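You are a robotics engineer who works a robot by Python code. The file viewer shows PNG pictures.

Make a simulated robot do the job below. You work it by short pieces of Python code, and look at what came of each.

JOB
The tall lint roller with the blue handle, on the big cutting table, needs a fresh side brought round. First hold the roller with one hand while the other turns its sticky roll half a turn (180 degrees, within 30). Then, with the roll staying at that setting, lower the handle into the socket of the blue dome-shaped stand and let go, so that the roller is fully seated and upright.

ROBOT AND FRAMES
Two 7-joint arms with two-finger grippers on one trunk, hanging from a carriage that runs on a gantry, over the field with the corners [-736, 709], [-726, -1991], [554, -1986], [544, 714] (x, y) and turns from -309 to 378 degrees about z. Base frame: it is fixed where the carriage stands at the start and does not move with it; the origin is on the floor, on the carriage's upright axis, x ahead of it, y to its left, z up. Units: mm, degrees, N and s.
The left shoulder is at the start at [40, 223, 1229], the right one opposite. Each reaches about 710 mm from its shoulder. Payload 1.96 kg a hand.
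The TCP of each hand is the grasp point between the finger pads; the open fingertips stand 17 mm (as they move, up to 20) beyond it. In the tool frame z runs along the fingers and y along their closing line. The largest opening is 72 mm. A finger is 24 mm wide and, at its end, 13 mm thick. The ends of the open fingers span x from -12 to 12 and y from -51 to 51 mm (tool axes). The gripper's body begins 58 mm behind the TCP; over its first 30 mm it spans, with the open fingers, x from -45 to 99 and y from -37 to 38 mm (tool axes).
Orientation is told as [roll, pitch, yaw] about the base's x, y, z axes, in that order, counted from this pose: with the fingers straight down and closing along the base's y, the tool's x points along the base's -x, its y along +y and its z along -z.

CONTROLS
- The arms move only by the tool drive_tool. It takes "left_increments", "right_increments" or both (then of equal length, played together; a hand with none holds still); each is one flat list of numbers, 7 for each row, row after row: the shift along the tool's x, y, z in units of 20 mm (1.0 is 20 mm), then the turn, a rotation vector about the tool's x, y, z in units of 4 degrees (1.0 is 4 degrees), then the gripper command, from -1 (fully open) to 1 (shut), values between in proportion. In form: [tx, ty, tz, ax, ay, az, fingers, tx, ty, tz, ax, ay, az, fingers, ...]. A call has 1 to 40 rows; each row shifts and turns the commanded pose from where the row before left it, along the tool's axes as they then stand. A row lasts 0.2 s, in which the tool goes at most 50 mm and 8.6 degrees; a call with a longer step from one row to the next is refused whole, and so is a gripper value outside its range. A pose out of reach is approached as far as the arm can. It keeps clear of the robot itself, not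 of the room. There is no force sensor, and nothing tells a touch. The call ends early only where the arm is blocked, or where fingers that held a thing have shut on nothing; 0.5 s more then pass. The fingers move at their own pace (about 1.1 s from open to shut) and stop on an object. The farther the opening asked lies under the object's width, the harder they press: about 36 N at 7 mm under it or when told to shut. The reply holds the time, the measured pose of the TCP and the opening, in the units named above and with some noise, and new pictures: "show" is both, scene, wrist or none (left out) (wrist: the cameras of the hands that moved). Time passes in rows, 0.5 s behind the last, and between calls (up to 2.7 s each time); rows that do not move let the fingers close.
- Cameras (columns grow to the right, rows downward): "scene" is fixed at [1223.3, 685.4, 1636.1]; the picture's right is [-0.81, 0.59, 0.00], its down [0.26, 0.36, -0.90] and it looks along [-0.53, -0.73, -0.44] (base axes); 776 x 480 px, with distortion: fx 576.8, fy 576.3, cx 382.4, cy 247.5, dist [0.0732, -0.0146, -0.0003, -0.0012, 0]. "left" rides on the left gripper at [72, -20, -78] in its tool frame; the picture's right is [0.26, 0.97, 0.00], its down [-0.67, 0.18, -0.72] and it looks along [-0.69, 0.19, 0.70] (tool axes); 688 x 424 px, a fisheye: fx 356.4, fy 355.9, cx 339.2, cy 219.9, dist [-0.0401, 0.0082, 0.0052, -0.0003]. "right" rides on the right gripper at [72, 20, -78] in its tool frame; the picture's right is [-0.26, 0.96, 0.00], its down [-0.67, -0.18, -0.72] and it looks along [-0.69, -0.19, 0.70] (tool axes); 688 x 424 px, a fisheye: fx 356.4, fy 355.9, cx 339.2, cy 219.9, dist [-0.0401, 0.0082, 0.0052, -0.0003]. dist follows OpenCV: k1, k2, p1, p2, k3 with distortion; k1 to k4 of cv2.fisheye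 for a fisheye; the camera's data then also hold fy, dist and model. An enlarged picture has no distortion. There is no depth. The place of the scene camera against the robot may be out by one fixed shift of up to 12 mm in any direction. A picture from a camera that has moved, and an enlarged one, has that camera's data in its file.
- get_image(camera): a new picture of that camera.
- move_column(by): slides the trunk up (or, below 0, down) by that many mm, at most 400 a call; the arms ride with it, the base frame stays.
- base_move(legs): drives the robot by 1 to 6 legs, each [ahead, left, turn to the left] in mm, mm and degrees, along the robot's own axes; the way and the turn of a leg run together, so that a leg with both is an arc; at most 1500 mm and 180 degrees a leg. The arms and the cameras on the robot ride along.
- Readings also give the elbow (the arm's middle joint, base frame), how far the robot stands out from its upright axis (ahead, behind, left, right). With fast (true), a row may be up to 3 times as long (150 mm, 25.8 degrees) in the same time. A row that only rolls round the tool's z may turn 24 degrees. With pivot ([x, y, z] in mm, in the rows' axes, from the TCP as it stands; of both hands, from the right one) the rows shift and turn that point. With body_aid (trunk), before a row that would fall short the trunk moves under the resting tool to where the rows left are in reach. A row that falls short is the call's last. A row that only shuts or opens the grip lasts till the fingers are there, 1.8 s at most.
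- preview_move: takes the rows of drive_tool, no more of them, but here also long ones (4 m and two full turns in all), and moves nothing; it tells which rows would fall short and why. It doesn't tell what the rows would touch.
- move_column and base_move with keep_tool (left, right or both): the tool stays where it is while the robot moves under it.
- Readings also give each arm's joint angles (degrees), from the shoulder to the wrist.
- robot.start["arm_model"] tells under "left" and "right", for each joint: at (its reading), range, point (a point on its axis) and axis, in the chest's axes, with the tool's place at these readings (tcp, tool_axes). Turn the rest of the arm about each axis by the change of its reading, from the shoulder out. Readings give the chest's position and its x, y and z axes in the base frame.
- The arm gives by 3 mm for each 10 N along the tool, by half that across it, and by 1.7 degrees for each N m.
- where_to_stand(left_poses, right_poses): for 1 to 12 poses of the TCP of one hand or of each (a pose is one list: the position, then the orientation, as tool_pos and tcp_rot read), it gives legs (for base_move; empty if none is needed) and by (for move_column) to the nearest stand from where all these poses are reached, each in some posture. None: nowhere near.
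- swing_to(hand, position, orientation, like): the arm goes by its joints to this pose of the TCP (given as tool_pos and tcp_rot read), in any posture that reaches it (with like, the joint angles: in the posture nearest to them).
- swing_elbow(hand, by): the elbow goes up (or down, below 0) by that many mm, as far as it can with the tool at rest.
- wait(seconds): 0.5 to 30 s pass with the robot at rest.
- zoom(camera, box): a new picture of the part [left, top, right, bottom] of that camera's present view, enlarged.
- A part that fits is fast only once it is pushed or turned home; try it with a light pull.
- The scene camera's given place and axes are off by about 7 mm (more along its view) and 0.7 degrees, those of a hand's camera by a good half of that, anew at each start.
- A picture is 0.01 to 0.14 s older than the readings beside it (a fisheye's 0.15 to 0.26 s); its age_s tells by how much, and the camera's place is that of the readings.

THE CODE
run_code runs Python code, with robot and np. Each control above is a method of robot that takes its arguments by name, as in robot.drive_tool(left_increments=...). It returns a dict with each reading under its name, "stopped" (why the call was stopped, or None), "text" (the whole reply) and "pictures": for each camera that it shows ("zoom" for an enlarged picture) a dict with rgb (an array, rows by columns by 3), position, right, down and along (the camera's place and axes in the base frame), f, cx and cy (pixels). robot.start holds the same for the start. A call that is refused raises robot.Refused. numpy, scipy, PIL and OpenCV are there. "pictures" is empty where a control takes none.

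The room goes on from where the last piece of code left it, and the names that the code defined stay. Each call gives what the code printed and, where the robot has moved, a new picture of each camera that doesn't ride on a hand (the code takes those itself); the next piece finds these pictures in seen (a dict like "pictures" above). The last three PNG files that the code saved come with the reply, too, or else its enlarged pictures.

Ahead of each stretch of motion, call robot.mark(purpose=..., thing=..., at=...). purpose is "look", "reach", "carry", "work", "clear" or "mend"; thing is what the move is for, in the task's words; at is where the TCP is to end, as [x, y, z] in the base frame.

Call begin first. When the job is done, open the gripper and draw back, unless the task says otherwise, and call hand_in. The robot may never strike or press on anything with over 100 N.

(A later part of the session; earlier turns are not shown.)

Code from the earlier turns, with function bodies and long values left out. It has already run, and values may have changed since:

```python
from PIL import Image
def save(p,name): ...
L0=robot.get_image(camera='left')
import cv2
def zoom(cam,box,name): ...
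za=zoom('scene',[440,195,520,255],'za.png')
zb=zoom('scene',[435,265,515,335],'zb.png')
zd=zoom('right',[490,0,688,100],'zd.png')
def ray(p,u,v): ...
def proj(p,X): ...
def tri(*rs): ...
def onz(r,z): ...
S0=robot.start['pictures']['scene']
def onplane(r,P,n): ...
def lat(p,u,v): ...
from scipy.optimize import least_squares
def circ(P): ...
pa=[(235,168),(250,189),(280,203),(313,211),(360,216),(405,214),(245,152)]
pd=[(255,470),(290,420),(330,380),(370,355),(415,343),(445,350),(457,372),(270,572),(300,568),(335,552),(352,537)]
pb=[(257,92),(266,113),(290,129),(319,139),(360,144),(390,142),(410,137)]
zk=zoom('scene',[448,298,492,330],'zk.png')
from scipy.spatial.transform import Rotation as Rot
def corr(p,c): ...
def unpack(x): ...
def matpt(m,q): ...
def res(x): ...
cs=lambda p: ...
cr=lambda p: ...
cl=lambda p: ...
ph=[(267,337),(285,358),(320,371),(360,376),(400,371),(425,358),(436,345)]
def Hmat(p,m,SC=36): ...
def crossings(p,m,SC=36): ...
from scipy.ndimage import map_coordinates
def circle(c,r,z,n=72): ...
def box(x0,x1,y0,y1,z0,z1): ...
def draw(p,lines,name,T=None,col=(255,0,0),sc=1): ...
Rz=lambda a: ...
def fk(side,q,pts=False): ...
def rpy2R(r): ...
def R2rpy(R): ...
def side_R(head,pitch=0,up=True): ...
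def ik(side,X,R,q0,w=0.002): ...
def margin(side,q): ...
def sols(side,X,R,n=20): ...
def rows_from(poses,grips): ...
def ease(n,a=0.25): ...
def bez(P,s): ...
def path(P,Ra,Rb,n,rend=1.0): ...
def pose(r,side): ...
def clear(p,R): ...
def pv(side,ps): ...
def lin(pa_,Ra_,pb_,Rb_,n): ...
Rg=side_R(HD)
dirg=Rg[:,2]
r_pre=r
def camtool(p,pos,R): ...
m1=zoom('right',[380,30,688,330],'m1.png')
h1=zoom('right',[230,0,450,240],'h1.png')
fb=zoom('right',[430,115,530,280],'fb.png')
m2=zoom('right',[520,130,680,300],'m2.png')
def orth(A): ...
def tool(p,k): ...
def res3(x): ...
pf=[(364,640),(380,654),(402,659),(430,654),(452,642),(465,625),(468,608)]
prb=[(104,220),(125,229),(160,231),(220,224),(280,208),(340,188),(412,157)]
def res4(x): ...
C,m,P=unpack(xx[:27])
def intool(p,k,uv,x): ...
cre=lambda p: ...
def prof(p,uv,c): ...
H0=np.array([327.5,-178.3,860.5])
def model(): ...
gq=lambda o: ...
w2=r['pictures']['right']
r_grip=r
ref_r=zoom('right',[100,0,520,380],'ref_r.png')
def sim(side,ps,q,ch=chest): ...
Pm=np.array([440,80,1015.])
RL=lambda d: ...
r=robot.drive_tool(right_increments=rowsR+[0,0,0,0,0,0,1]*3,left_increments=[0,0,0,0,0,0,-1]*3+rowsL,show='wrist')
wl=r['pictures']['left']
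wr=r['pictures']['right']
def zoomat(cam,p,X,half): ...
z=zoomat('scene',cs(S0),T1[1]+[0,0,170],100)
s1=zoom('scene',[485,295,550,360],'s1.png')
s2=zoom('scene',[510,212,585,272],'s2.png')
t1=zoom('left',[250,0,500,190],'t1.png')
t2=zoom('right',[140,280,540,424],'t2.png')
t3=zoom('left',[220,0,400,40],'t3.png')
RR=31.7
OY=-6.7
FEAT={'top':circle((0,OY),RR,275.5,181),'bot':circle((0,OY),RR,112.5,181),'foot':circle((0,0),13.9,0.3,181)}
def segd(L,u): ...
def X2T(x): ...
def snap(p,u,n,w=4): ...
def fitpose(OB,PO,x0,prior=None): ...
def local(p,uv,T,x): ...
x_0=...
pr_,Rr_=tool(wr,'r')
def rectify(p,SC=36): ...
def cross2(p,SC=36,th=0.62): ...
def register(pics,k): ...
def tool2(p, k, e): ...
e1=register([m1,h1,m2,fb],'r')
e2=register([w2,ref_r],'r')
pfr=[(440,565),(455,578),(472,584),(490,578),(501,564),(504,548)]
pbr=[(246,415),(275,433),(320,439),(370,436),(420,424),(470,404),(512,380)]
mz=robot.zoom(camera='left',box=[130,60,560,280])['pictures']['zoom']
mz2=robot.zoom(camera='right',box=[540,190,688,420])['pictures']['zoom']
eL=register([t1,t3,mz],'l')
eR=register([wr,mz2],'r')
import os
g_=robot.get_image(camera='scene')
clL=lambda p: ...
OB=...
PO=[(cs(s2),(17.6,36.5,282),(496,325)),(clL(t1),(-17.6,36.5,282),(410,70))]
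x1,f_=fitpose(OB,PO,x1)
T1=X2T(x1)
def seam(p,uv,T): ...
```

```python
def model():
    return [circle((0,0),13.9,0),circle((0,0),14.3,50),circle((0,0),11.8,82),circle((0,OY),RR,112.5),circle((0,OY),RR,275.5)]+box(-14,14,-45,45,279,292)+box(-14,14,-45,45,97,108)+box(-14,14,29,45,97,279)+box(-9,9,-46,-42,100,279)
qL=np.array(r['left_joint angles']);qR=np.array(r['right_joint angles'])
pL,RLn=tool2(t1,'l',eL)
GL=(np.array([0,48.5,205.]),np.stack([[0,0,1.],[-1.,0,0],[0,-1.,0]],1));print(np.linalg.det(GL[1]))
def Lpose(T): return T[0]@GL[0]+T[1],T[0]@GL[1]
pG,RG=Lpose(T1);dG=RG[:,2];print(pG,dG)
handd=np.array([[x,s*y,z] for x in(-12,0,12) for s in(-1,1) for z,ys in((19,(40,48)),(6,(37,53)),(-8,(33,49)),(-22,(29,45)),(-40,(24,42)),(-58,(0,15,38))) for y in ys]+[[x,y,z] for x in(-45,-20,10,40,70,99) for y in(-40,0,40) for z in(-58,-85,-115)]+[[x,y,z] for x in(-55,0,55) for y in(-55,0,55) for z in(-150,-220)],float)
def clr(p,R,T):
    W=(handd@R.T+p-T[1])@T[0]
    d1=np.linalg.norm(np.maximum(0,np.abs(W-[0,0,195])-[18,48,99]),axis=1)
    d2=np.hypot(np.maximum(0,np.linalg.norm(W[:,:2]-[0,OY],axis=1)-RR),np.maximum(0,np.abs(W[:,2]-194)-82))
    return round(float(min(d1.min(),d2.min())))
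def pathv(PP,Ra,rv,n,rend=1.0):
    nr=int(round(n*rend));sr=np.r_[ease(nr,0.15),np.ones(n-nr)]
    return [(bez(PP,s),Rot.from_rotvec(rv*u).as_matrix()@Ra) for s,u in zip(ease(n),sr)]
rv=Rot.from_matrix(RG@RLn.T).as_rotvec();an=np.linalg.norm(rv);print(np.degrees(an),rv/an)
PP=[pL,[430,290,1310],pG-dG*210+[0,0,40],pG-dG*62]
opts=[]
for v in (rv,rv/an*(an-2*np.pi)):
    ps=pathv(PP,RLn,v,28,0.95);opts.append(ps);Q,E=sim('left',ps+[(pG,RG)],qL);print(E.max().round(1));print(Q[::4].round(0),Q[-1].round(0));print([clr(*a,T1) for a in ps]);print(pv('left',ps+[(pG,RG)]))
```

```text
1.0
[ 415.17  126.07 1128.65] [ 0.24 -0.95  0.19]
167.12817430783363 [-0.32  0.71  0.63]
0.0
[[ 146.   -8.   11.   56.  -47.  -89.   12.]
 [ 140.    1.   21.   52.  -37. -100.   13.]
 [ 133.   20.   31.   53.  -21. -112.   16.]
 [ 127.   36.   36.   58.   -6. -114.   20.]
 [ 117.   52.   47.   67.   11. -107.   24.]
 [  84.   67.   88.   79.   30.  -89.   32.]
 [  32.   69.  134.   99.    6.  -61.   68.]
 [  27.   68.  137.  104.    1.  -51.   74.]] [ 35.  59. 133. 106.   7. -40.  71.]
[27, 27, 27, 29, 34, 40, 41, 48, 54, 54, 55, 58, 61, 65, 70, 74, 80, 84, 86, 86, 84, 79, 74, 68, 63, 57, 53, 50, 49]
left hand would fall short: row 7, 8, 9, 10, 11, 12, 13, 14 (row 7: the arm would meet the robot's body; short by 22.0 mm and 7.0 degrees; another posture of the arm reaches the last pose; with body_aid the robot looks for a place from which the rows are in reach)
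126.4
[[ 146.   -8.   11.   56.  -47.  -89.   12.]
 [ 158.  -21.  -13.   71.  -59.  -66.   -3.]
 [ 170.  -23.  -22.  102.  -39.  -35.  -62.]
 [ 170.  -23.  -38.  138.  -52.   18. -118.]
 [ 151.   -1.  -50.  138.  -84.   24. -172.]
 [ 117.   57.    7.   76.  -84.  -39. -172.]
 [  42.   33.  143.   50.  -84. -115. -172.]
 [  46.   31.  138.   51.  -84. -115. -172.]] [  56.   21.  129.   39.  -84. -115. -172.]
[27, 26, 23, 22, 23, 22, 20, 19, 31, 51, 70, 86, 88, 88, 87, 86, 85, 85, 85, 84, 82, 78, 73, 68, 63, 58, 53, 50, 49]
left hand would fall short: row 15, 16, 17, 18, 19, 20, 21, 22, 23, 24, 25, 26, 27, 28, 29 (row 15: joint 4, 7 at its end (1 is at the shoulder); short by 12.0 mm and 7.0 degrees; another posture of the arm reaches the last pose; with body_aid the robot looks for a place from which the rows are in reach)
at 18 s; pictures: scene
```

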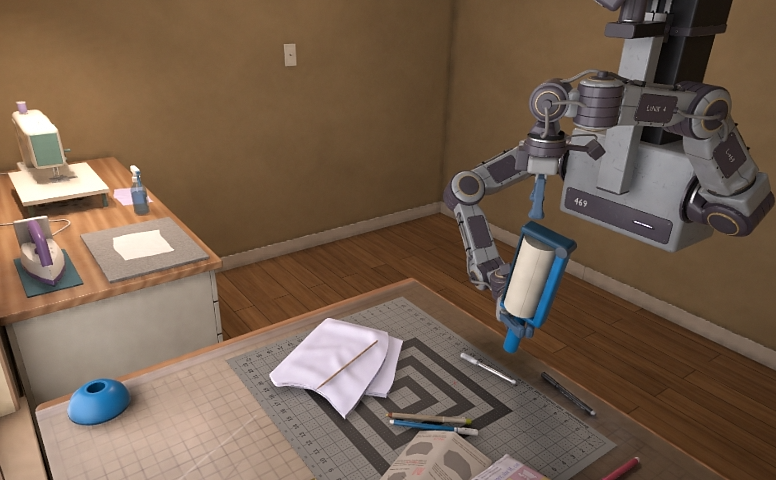

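```python
def pathst(PP,Ra,Rb,n,rend=1.0,sign=None):
    za_,zb_=Ra[:,2],Rb[:,2];c=np.cross(za_,zb_);sw=c/np.linalg.norm(c)*np.arctan2(np.linalg.norm(c),za_@zb_)
    Tw=Ra.T@Rot.from_rotvec(-sw).as_matrix()@Rb;tw=np.degrees(np.arctan2(Tw[1,0],Tw[0,0]))
    if sign is not None and np.sign(tw)!=sign: tw+=360*sign
    nr=int(round(n*rend));sr=np.r_[ease(nr,0.15),np.ones(n-nr)]
    return [(bez(PP,s),Rot.from_rotvec(sw*u).as_matrix()@Ra@Rz(tw*u)) for s,u in zip(ease(n),sr)]
PP=[pL,[420,270,1290],pG-dG*170+[0,0,30],pG-dG*55]
psL=pathst(PP,RLn,RG,27,0.96);Q,E=sim('left',psL+[(pG,RG)],qL);print(E.max().round(1));print(Q[::4].round(0),Q[-1].round(0));print([clr(*a,T1) for a in psL]);print(pv('left',psL+[(pG,RG)]))
A=np.array(rows_from(psL,[-1]*27)).reshape(-1,7);print(np.linalg.norm(A[:,:3],axis=1).max()*20,np.linalg.norm(A[:,3:6],axis=1).max()*4)
qLg=Q[-1]
for yaw,hp in ((0,[400,55,942]),(13,[420,55,942])):
    Tw=(Rz(yaw),np.array(hp,float));pw,Rw=Lpose(Tw);Q2,E2=sim('left',path([pG,pw],RG,Rw,4),qLg);print('left work',Q2[-1].round(0),E2.max().round(1))
    cc=Tw[0]@[0,OY,150]+Tw[1]
    seq=[(Pm,Rg),(Pm-dirg*60,Rg),(cc,side_R(yaw+90-22)),(cc,side_R(yaw+90)),(cc,side_R(yaw+90+22))];Q3,E3=sim('right',seq,qR);print(Q3.round(0),E3.round(1),pv('right',seq))
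for yaw,y in ((30,50),(45,100),(45,0),(60,150)):
    Ts=(Rz(yaw),np.array([588,y,866.]));pw2,Rw2=Lpose(Ts);Q4,E4=sim('left',path([pw,pw2],Rw,Rw2,8),Q2[-1]);print('stand',yaw,y,Q4[-1].round(0),E4.max().round(1))
```

```text
0.0
[[146.  -8.  11.  56. -47. -89.  12.]
 [153.  -3.   5.  69. -47. -77.  18.]
 [161.  11.  -5.  88. -44. -62.  26.]
 [162.  28. -12.  99. -42. -54.  38.]
 [157.  47. -12. 104. -42. -49.  53.]
 [137.  63.   3. 105. -45. -46.  73.]
 [103.  61.  29. 100. -61. -41.  99.]
 [ 99.  52.  34. 101. -60. -31. 100.]] [ 99.  52.  34. 101. -60. -31. 100.]
[27, 27, 26, 25, 29, 34, 37, 40, 41, 41, 42, 45, 48, 53, 57, 62, 67, 71, 74, 75, 73, 68, 62, 56, 51, 46, 44, 43]
every row is in reach
21.660445063760953 8.553921521671855
left work [112.  47.  30. 100. -52. -42. 100.] 0.0
[[ 79.  14.  47.  90. -50.  20.  78.]
 [ 80.  23.  41. 103. -58.  19.  69.]
 [ 97.  26.  42. 110. -46.  10.  82.]
 [ 96.  23.  42.  92. -47. -22.  94.]
 [ 84.  17.  57.  67. -46. -57. 104.]] [0. 0. 0. 0.] every row is in reach
left work [117.  51.  27. 110. -46. -26.  93.] 0.0
[[ 79.  14.  47.  90. -50.  20.  78.]
 [ 80.  23.  41. 103. -58.  19.  69.]
 [ 96.  23.  42.  94. -46. -11.  93.]
 [ 87.  18.  52.  70. -48. -46. 104.]
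 [ 74.   5.  79.  38. -27. -90.  97.]] [0. 0. 0. 0.] every row is in reach
stand 30 50 [ 86.  30.  46.  64. -49. -18. 106.] 0.0
stand 45 100 [ 93.  39.  39.  83. -48.   1.  98.] 0.0
stand 45 0 [ 91.  25.  44.  82. -43.  14.  97.] 0.0
stand 60 150 [ 96.  44.  36.  94. -49.  19.  91.] 0.0
at 18 s; pictures: scene
```

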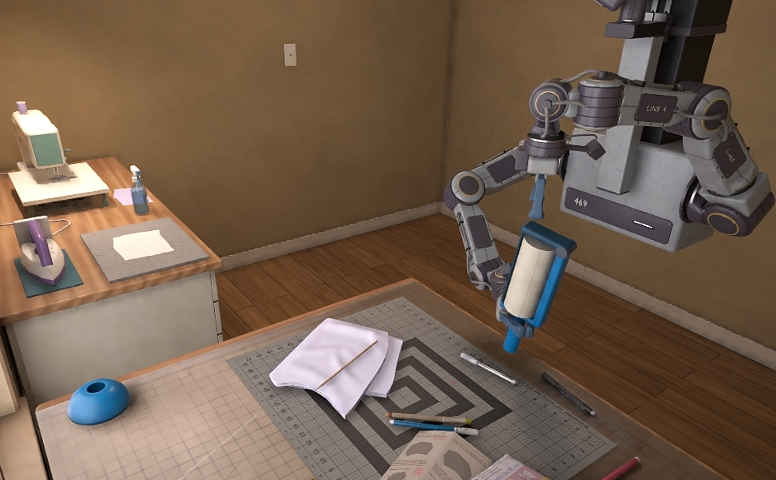

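```python
robot.mark(purpose='mend',thing='lint roller frame',at=pG.tolist())
r=robot.drive_tool(left_increments=rows_from(psL,[-1]*27),show='wrist');print(r['text'],r['stopped'])
wl=r['pictures']['left'];print(tool(wl,'l')[0],psL[-1][0],np.degrees(Rot.from_matrix(tool(wl,'l')[1]@RG.T).as_rotvec()))
draw(cl(wl),model(),'o1.png',T1,sc=2)
u1=robot.zoom(camera='left',box=[170,20,510,400])['pictures']['zoom'];draw(cl(u1),model(),'o2.png',T1,sc=1.5)
z=zoomat('scene',cs(S0),T1[1]+[0,30,170],100);draw(cs(z),model(),'o3.png',T1,sc=2);
```

```text
clock: 24.0
left_tool_pos: [400.5, 180.5, 1117.3]
left_tcp_rot: [154.1, 77.2, -102.3]
left_opening: 71.8
left_joint angles: [97.3, 60.3, 33.9, 98.3, -62.7, -40.7, 102.1]
left_elbow: [183.1, 442.3, 1223.5]
right_tool_pos: [438.1, 79.2, 1016.0]
right_tcp_rot: [174.8, 90.0, 49.9]
right_opening: 0.0
right_joint angles: [78.5, 14.0, 46.7, 90.1, -50.4, 20.3, 78.0]
right_elbow: [286.7, -268.1, 1160.2]
left joints allow a turn about the tool's z of: [280.0, -80.0]
trunk travel left (down, up): [-632.0, 208.0]
robot x, y, heading: [-0.9, 0.0, 0.1]
stands out: [459.0, 94.0, 513.0, 336.0]
chest position: [-0.8, -0.7, 1229.1]
chest axes: [[1.0, 0.0, -0.0001], [0.0, 1.0, 0.0], [0.0001, 0.0, 1.0]] None
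[ 400.62  180.15 1118.4 ] [ 401.91  178.36 1117.94] [-0.27 -0.22 -0.06]
at 24 s; pictures: scene, o1.png, o2.png, o3.png
```

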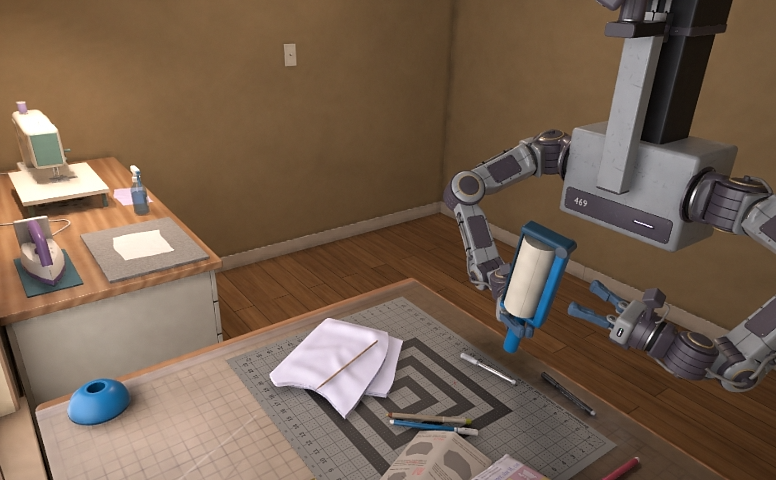

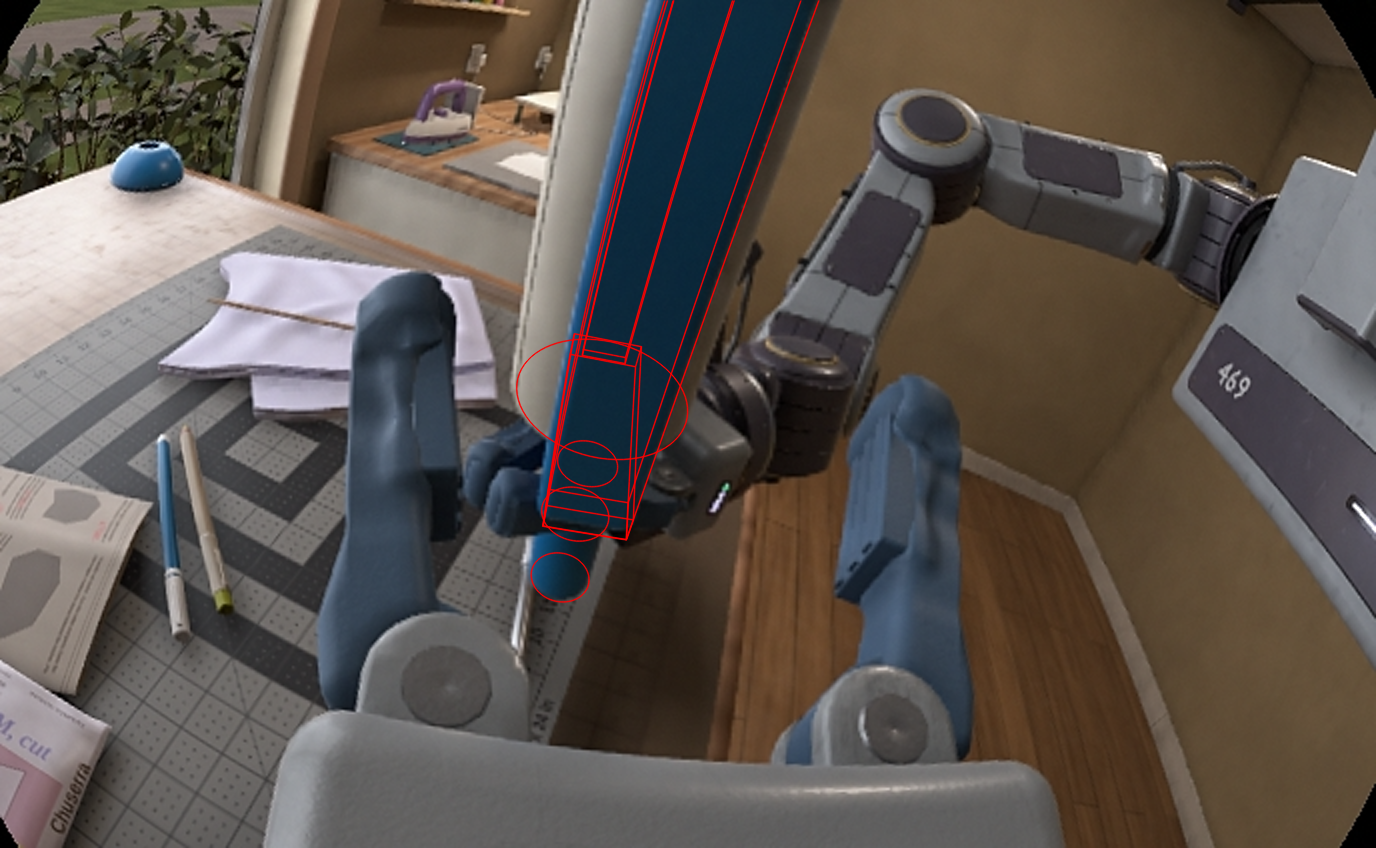

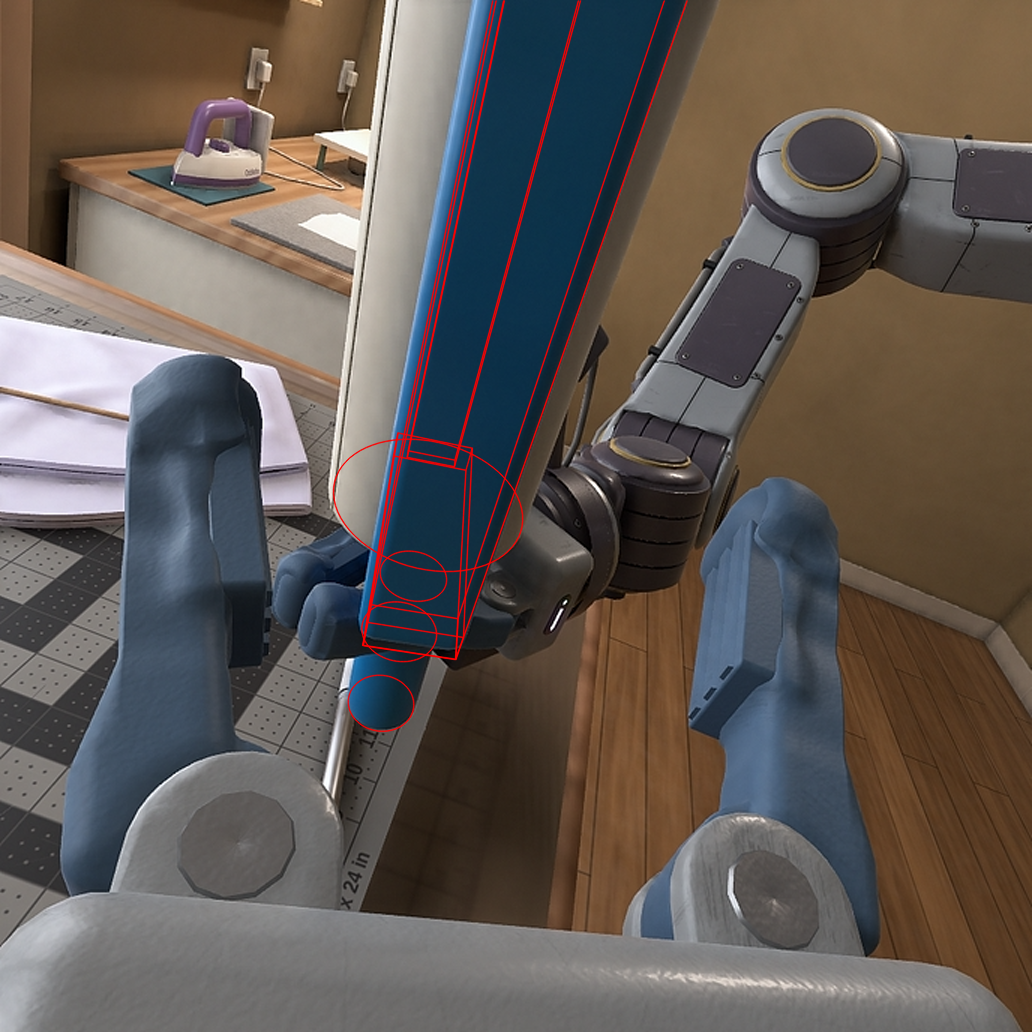

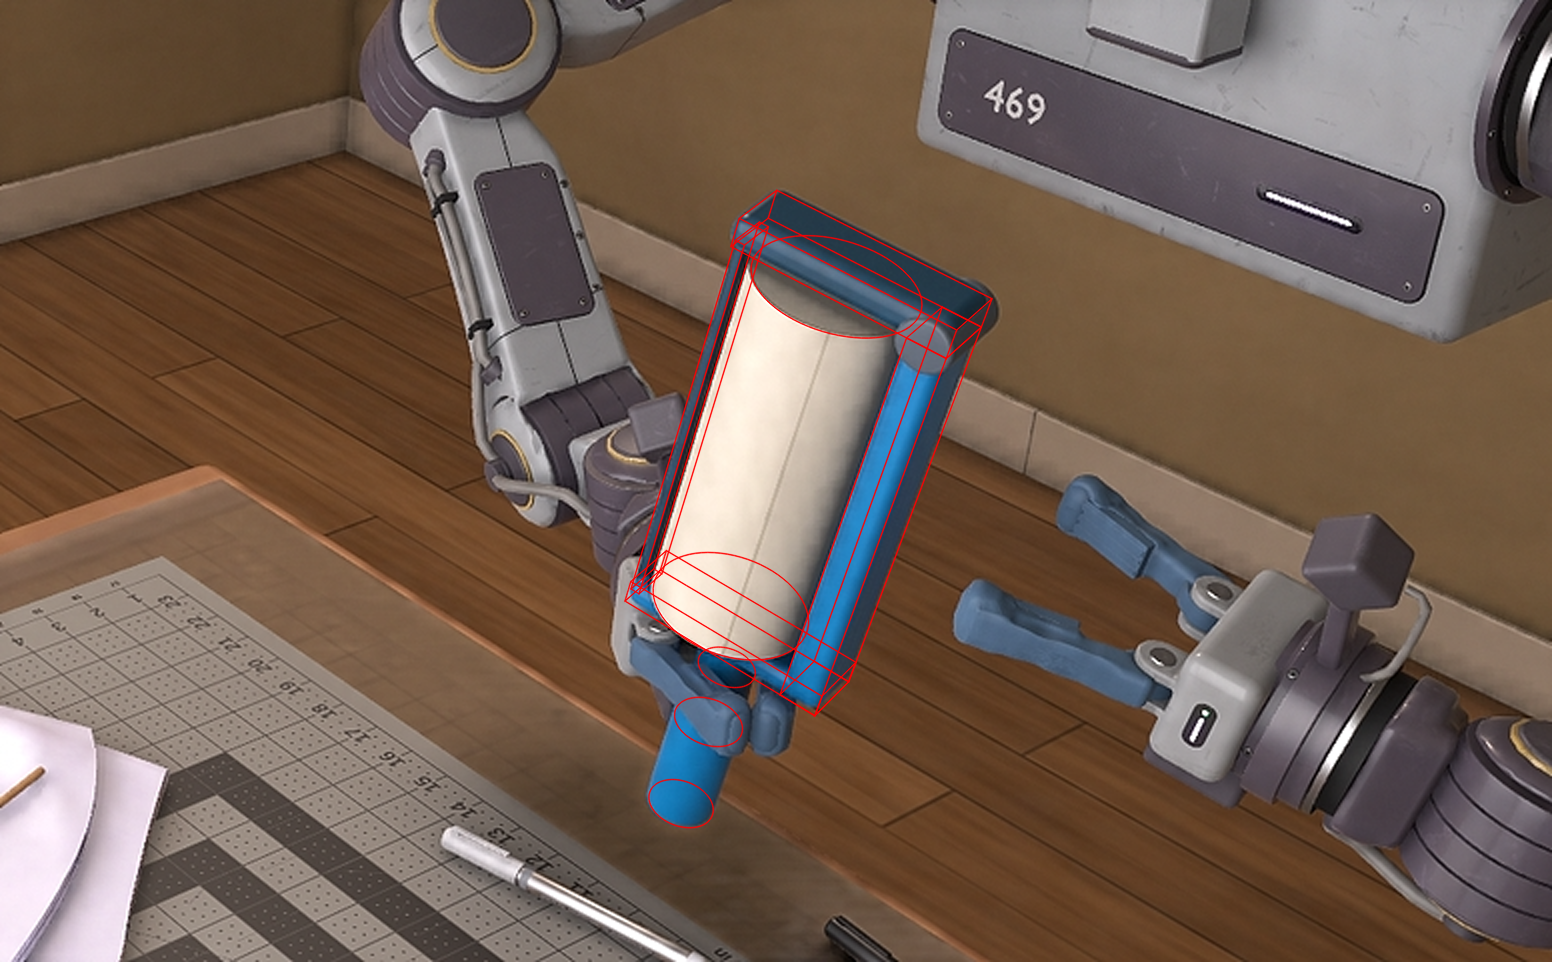

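```python
qL=np.array(r['left_joint angles'])
mz=robot.zoom(camera='left',box=[20,130,290,424])['pictures']['zoom']
eL2=register([mz,u1],'l');pL,RLn=tool2(u1,'l',eL2);print(pL,np.degrees(Rot.from_matrix(RLn@RG.T).as_rotvec()))
cl2=lambda p:corr(p,C['l']+eL2)
u2=robot.zoom(camera='left',box=[235,170,365,310])['pictures']['zoom']
u3=robot.zoom(camera='left',box=[260,0,440,60])['pictures']['zoom']
s3_=robot.zoom(camera='scene',box=[530,228,590,290])['pictures']['zoom']
Image.fromarray(np.hstack([u2['rgb'],draw(cl2(u2),model(),None,T1)])).save('o1.png')
Image.fromarray(np.hstack([u3['rgb'],draw(cl2(u3),model(),None,T1)])).save('o2.png')
draw(cs(s3_),model(),'o3.png',T1,sc=1.5);
```

```text
reg l [83, 18] [ 1.28 -0.49  2.2  -0.15 -0.26  0.08] med 0.10244382665456443
[ 399.9   178.05 1117.69] [-0.04 -0.4   0.05]
at 24 s; pictures: o1.png, o2.png, o3.png
```

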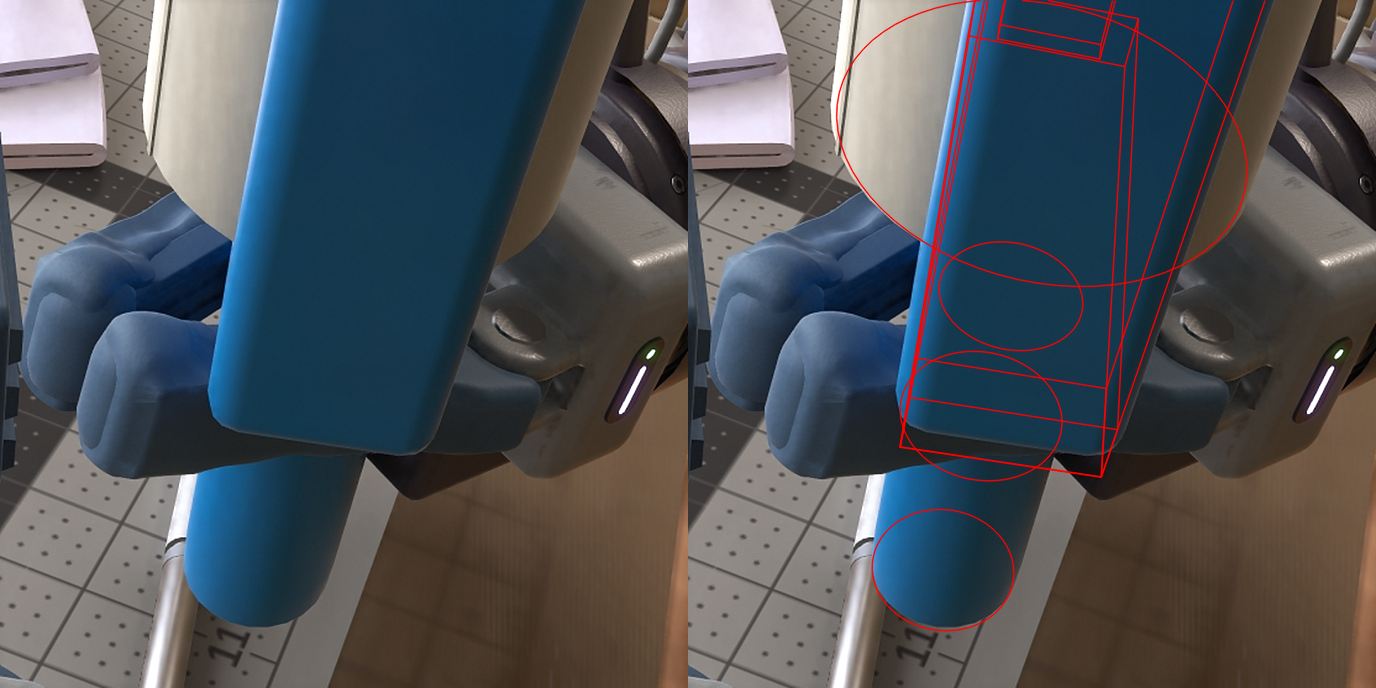

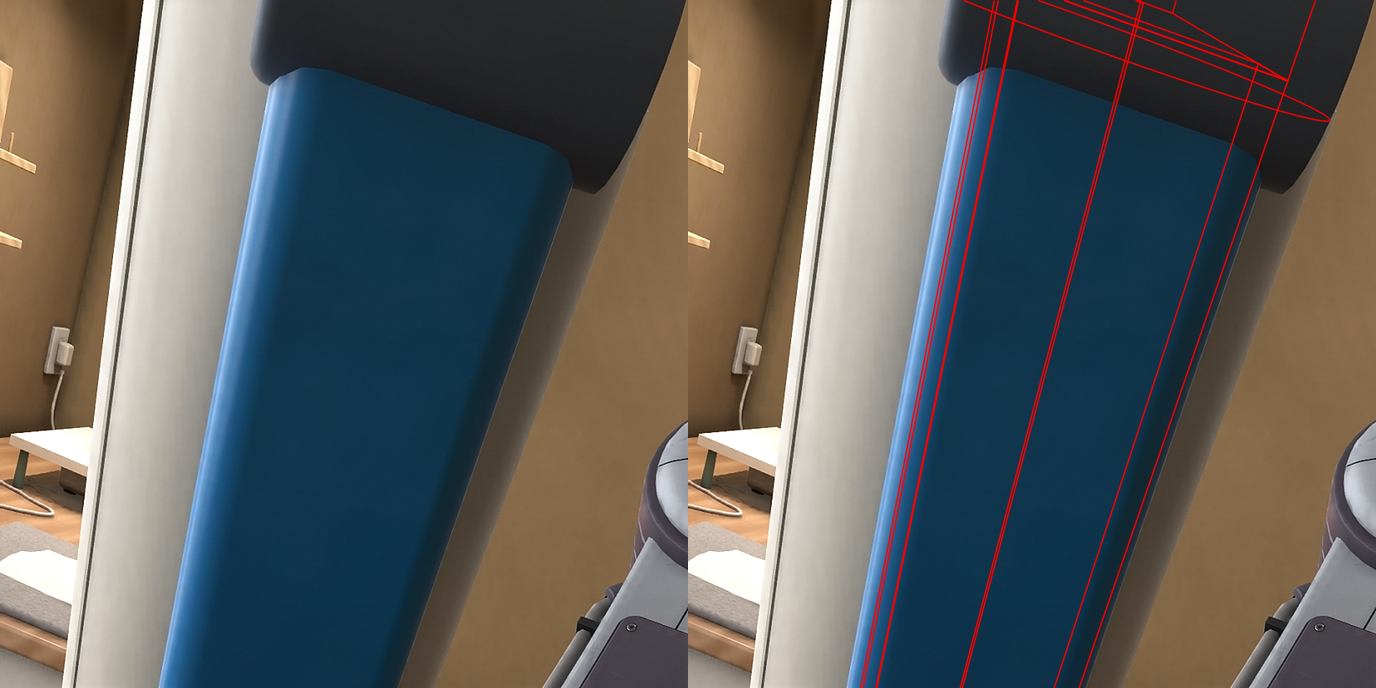

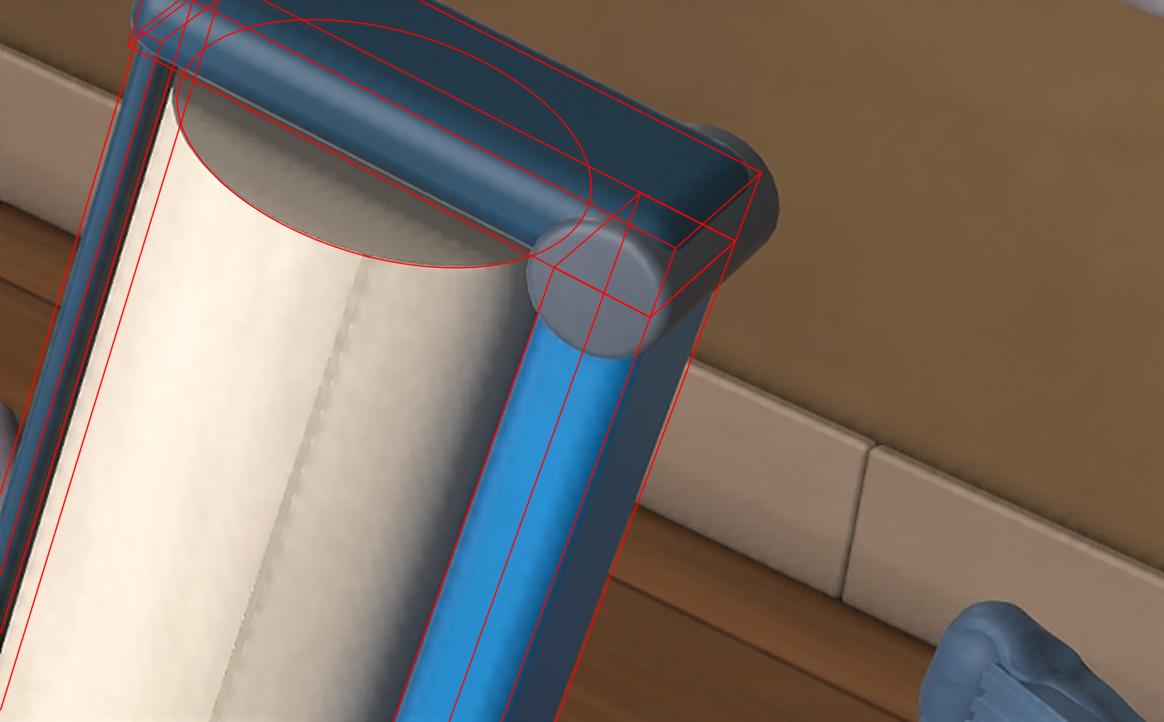

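```python
pG=T1[0]@[0.7,49,205]+T1[1]
ps=path([pL,pG-dG*30,pG],RLn,RG,6)+[(pG,RG)]*3
gr=[gq(o) for o in (72,68,62,56,50,44,36,29,0)]
robot.mark(purpose='mend',thing='lint roller frame',at=pG.tolist())
r=robot.drive_tool(left_increments=rows_from(ps,gr),show='both');print(r['text'],r['stopped'])
wl=r['pictures']['left'];wr=r['pictures']['right'];wl_grip=wl
draw(cl2(wl),model(),'o1.png',T1,sc=2)
gz0=robot.zoom(camera='left',box=[200,120,440,400])['pictures']['zoom'];save(gz0,'o2.png')
z=robot.zoom(camera='scene',box=[490,220,600,360])['pictures']['zoom'];draw(cs(z),[],'o3.png',T1,sc=2);
```

```text
clock: 27.1
left_tool_pos: [418.2, 128.9, 1128.2]
left_tcp_rot: [150.7, 77.3, -105.9]
left_opening: 31.9
left_joint angles: [98.4, 52.8, 36.3, 100.1, -58.7, -32.1, 100.4]
left_elbow: [211.1, 417.1, 1233.7]
right_tool_pos: [438.5, 78.9, 1015.8]
right_tcp_rot: [-94.7, 89.8, 140.3]
right_opening: 0.0
right_joint angles: [78.6, 14.0, 46.8, 90.1, -50.2, 20.3, 78.2]
right_elbow: [286.7, -268.1, 1160.2]
left joints allow a turn about the tool's z of: [280.0, -80.0]
trunk travel left (down, up): [-632.0, 208.0]
robot x, y, heading: [-0.9, 0.0, 0.1]
stands out: [460.0, 94.0, 494.0, 336.0]
chest position: [-0.8, -0.7, 1229.1]
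chest axes: [[1.0, 0.0, -0.0001], [0.0, 1.0, 0.0], [0.0001, 0.0, 1.0]] None
Traceback (most recent call last):
  File "code40", line 7, in <module>
    wl=r['pictures']['left'];wr=r['pictures']['right'];wl_grip=wl
                                ~~~~~~~~~~~~~^^^^^^^^^
KeyError: 'right'
at 27 s; pictures: scene
```

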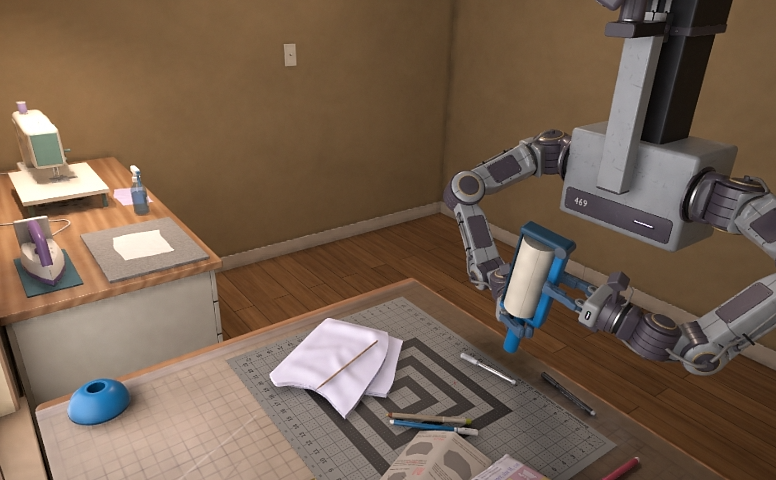

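```python
wl=r['pictures']['left'];wl_grip=wl
print(tool(wl,'l')[0],pG)
gz0=robot.zoom(camera='left',box=[200,120,440,400])['pictures']['zoom'];draw(cl2(gz0),[],'o1.png',T1,sc=1.5)
gz1=robot.zoom(camera='left',box=[230,120,420,280])['pictures']['zoom'];draw(cl2(gz1),[],'o2.png',T1,sc=1.5)
z=robot.zoom(camera='scene',box=[490,220,600,360])['pictures']['zoom'];draw(cs(z),model()[:5],'o3.png',T1,sc=2);
```

```text
[ 415.98  129.11 1128.56] [ 415.73  126.7  1128.49]
at 27 s; pictures: o1.png, o2.png, o3.png
```

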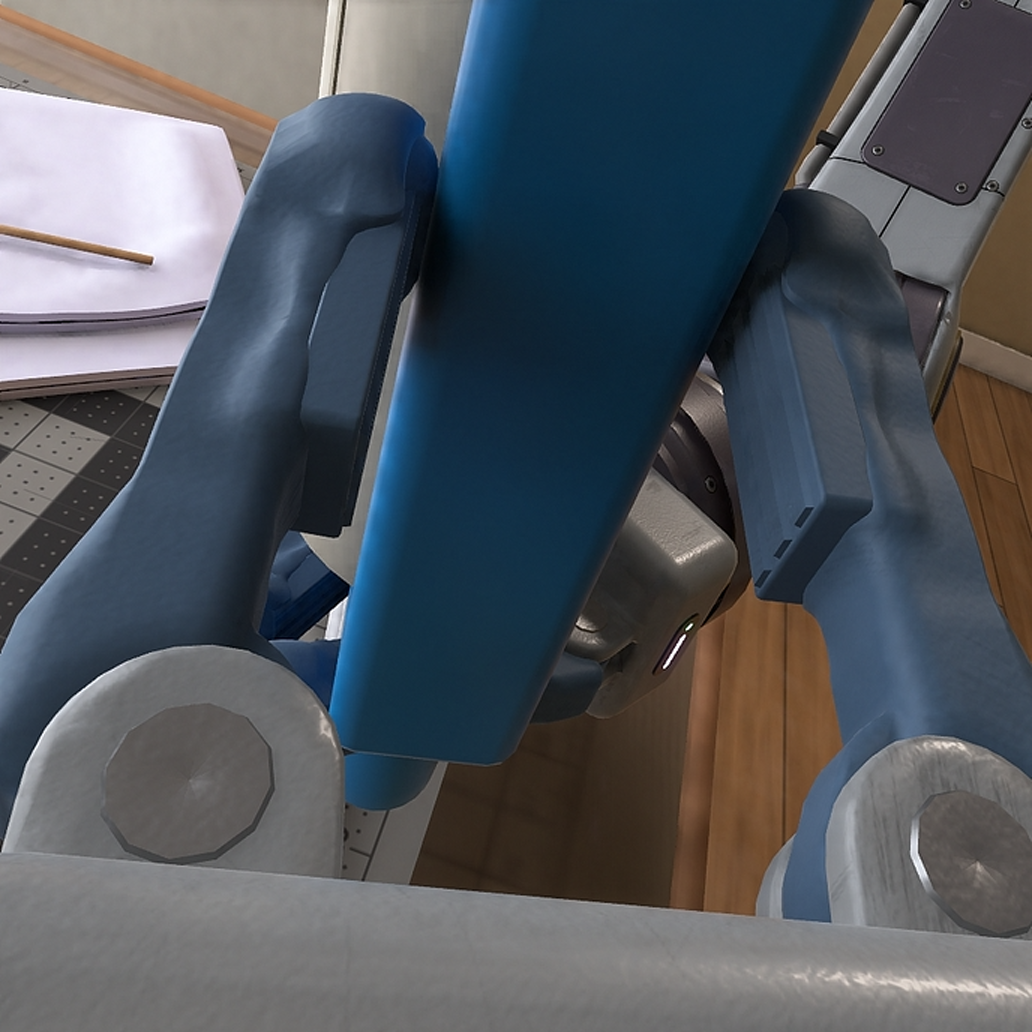

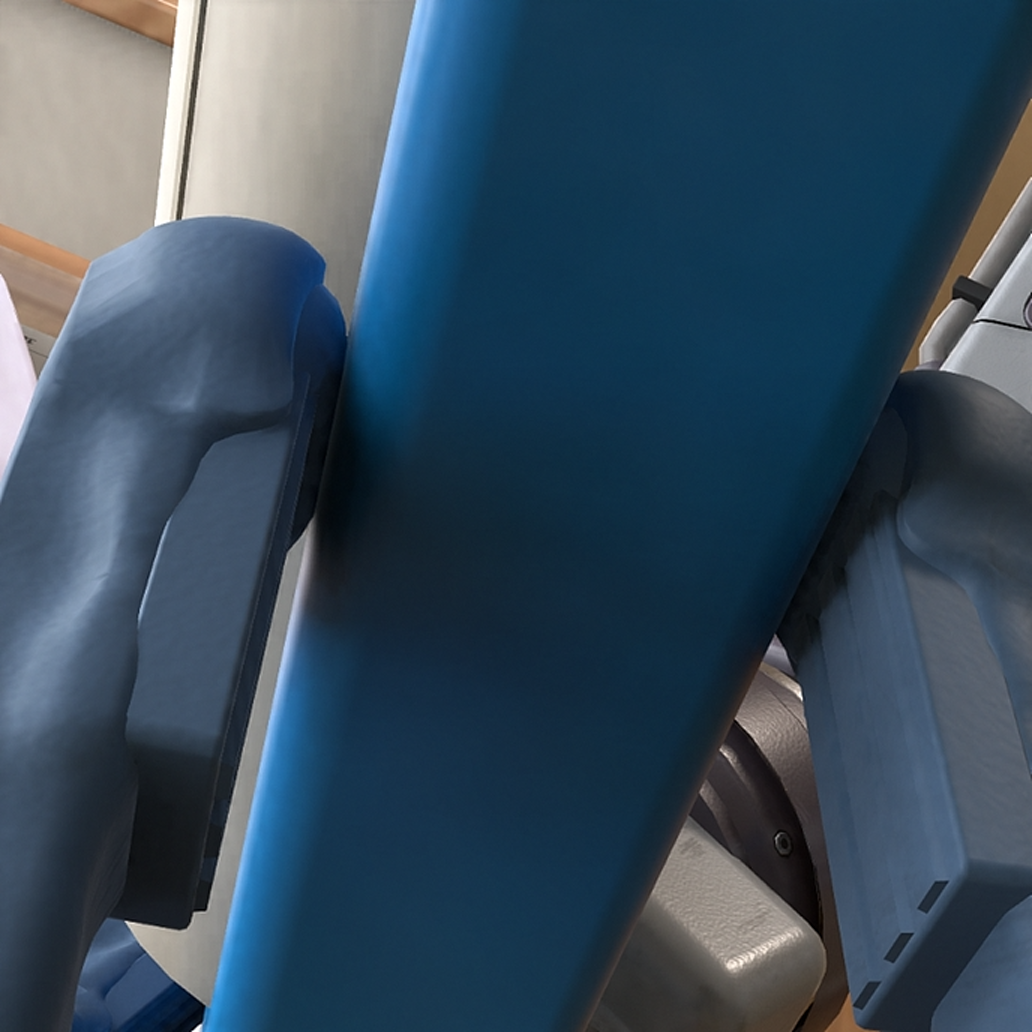

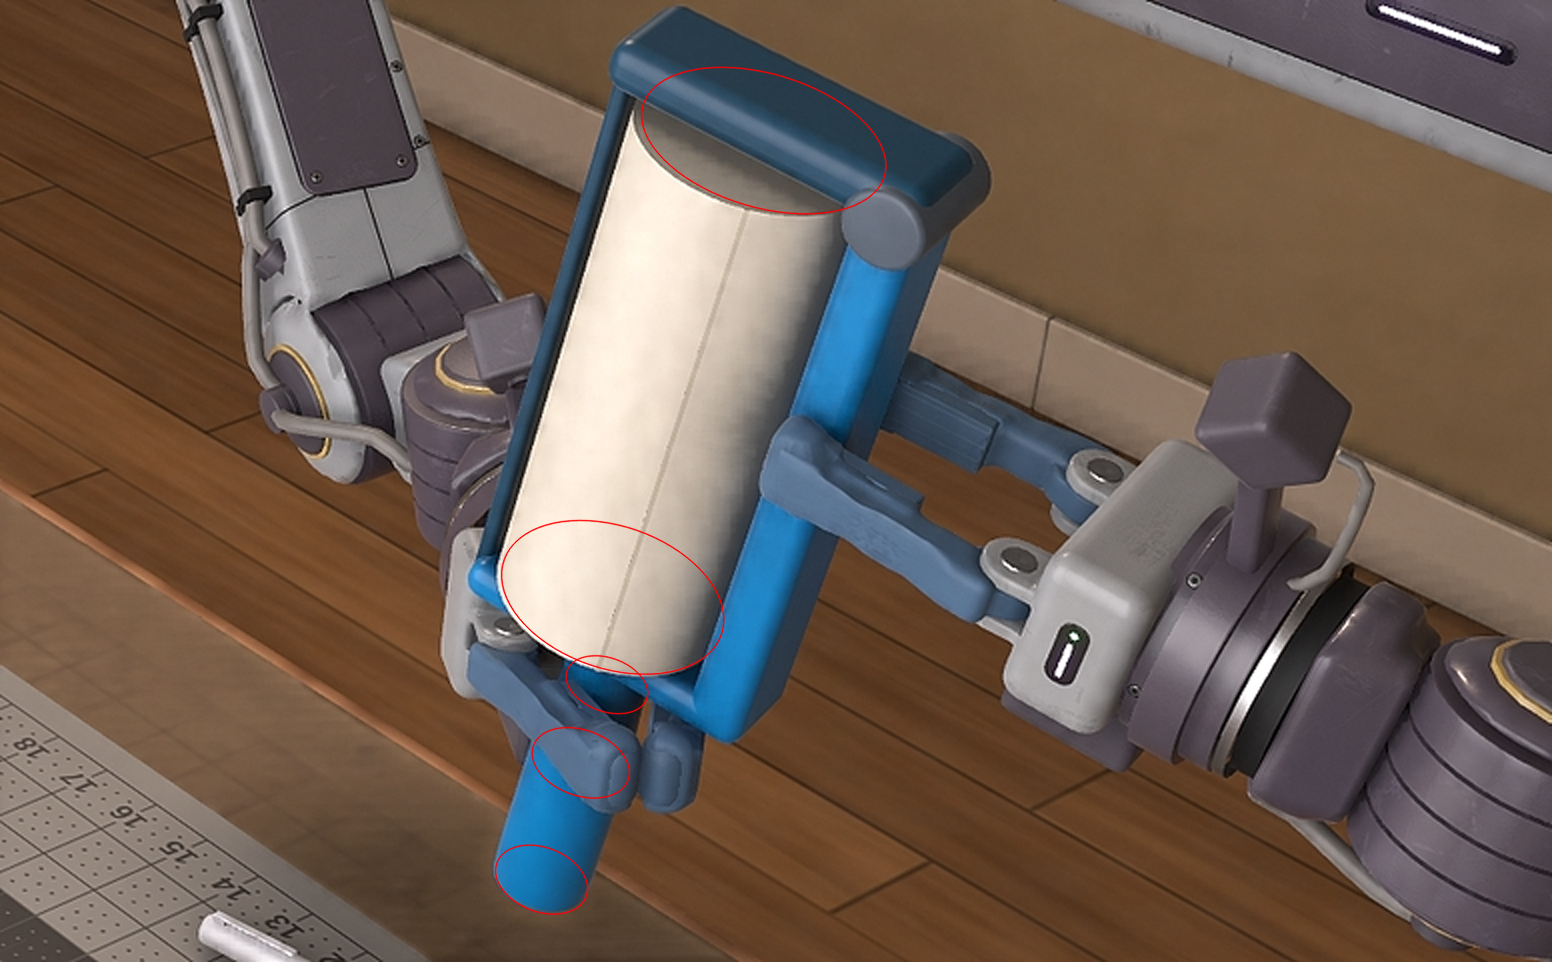

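```python
print([intool(gz1,'l',np.array(uv)/1.5,7.7) for uv in [(218,755),(292,425),(965,862),(893,500)]])
pR=Pm.copy()
ps=path([pR,pR+[0,0,-5]-dirg*3],Rg,Rg,3)
robot.mark(purpose='mend',thing='lint roller handle',at=ps[-1][0].tolist())
r=robot.drive_tool(right_increments=rows_from(ps,[gq(14),gq(18),gq(18)]),show='wrist');print(r['text'],r['stopped'])
pR=ps[-1][0]
gz2=robot.zoom(camera='left',box=[200,120,440,400])['pictures']['zoom']
Image.fromarray(np.hstack([gz0['rgb'],gz2['rgb']])).save('o1.png')
z2=robot.zoom(camera='scene',box=[490,220,600,360])['pictures']['zoom'];draw(cs(z2),model()[:5],'o3.png',T1,sc=2);
```

```text
[array([  7.7, -19.8, -22. ]), array([  7.7, -19.1,   3.9]), array([  7.7,  20.1, -21. ]), array([ 7.7, 19.7,  8.3])]
clock: 28.0
left_tool_pos: [417.7, 128.9, 1127.7]
left_tcp_rot: [149.5, 77.3, -107.2]
left_opening: 31.9
left_joint angles: [98.4, 52.9, 36.2, 100.3, -58.6, -32.0, 100.5]
left_elbow: [211.0, 420.3, 1235.3]
right_tool_pos: [438.7, 78.6, 1010.5]
right_tcp_rot: [-104.4, 89.8, 130.7]
right_opening: 18.1
right_joint angles: [78.0, 14.1, 46.4, 89.9, -50.9, 20.0, 77.8]
right_elbow: [285.4, -264.6, 1158.1]
right joints allow a turn about the tool's z of: [150.0, -280.0]
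trunk travel left (down, up): [-632.0, 208.0]
robot x, y, heading: [-0.9, 0.0, 0.1]
stands out: [468.0, 94.0, 495.0, 337.0]
chest position: [-0.8, -0.8, 1229.1]
chest axes: [[1.0, 0.0, -0.0001], [0.0, 1.0, -0.0001], [0.0001, 0.0001, 1.0]] None
at 28 s; pictures: scene, o1.png, o3.png
```

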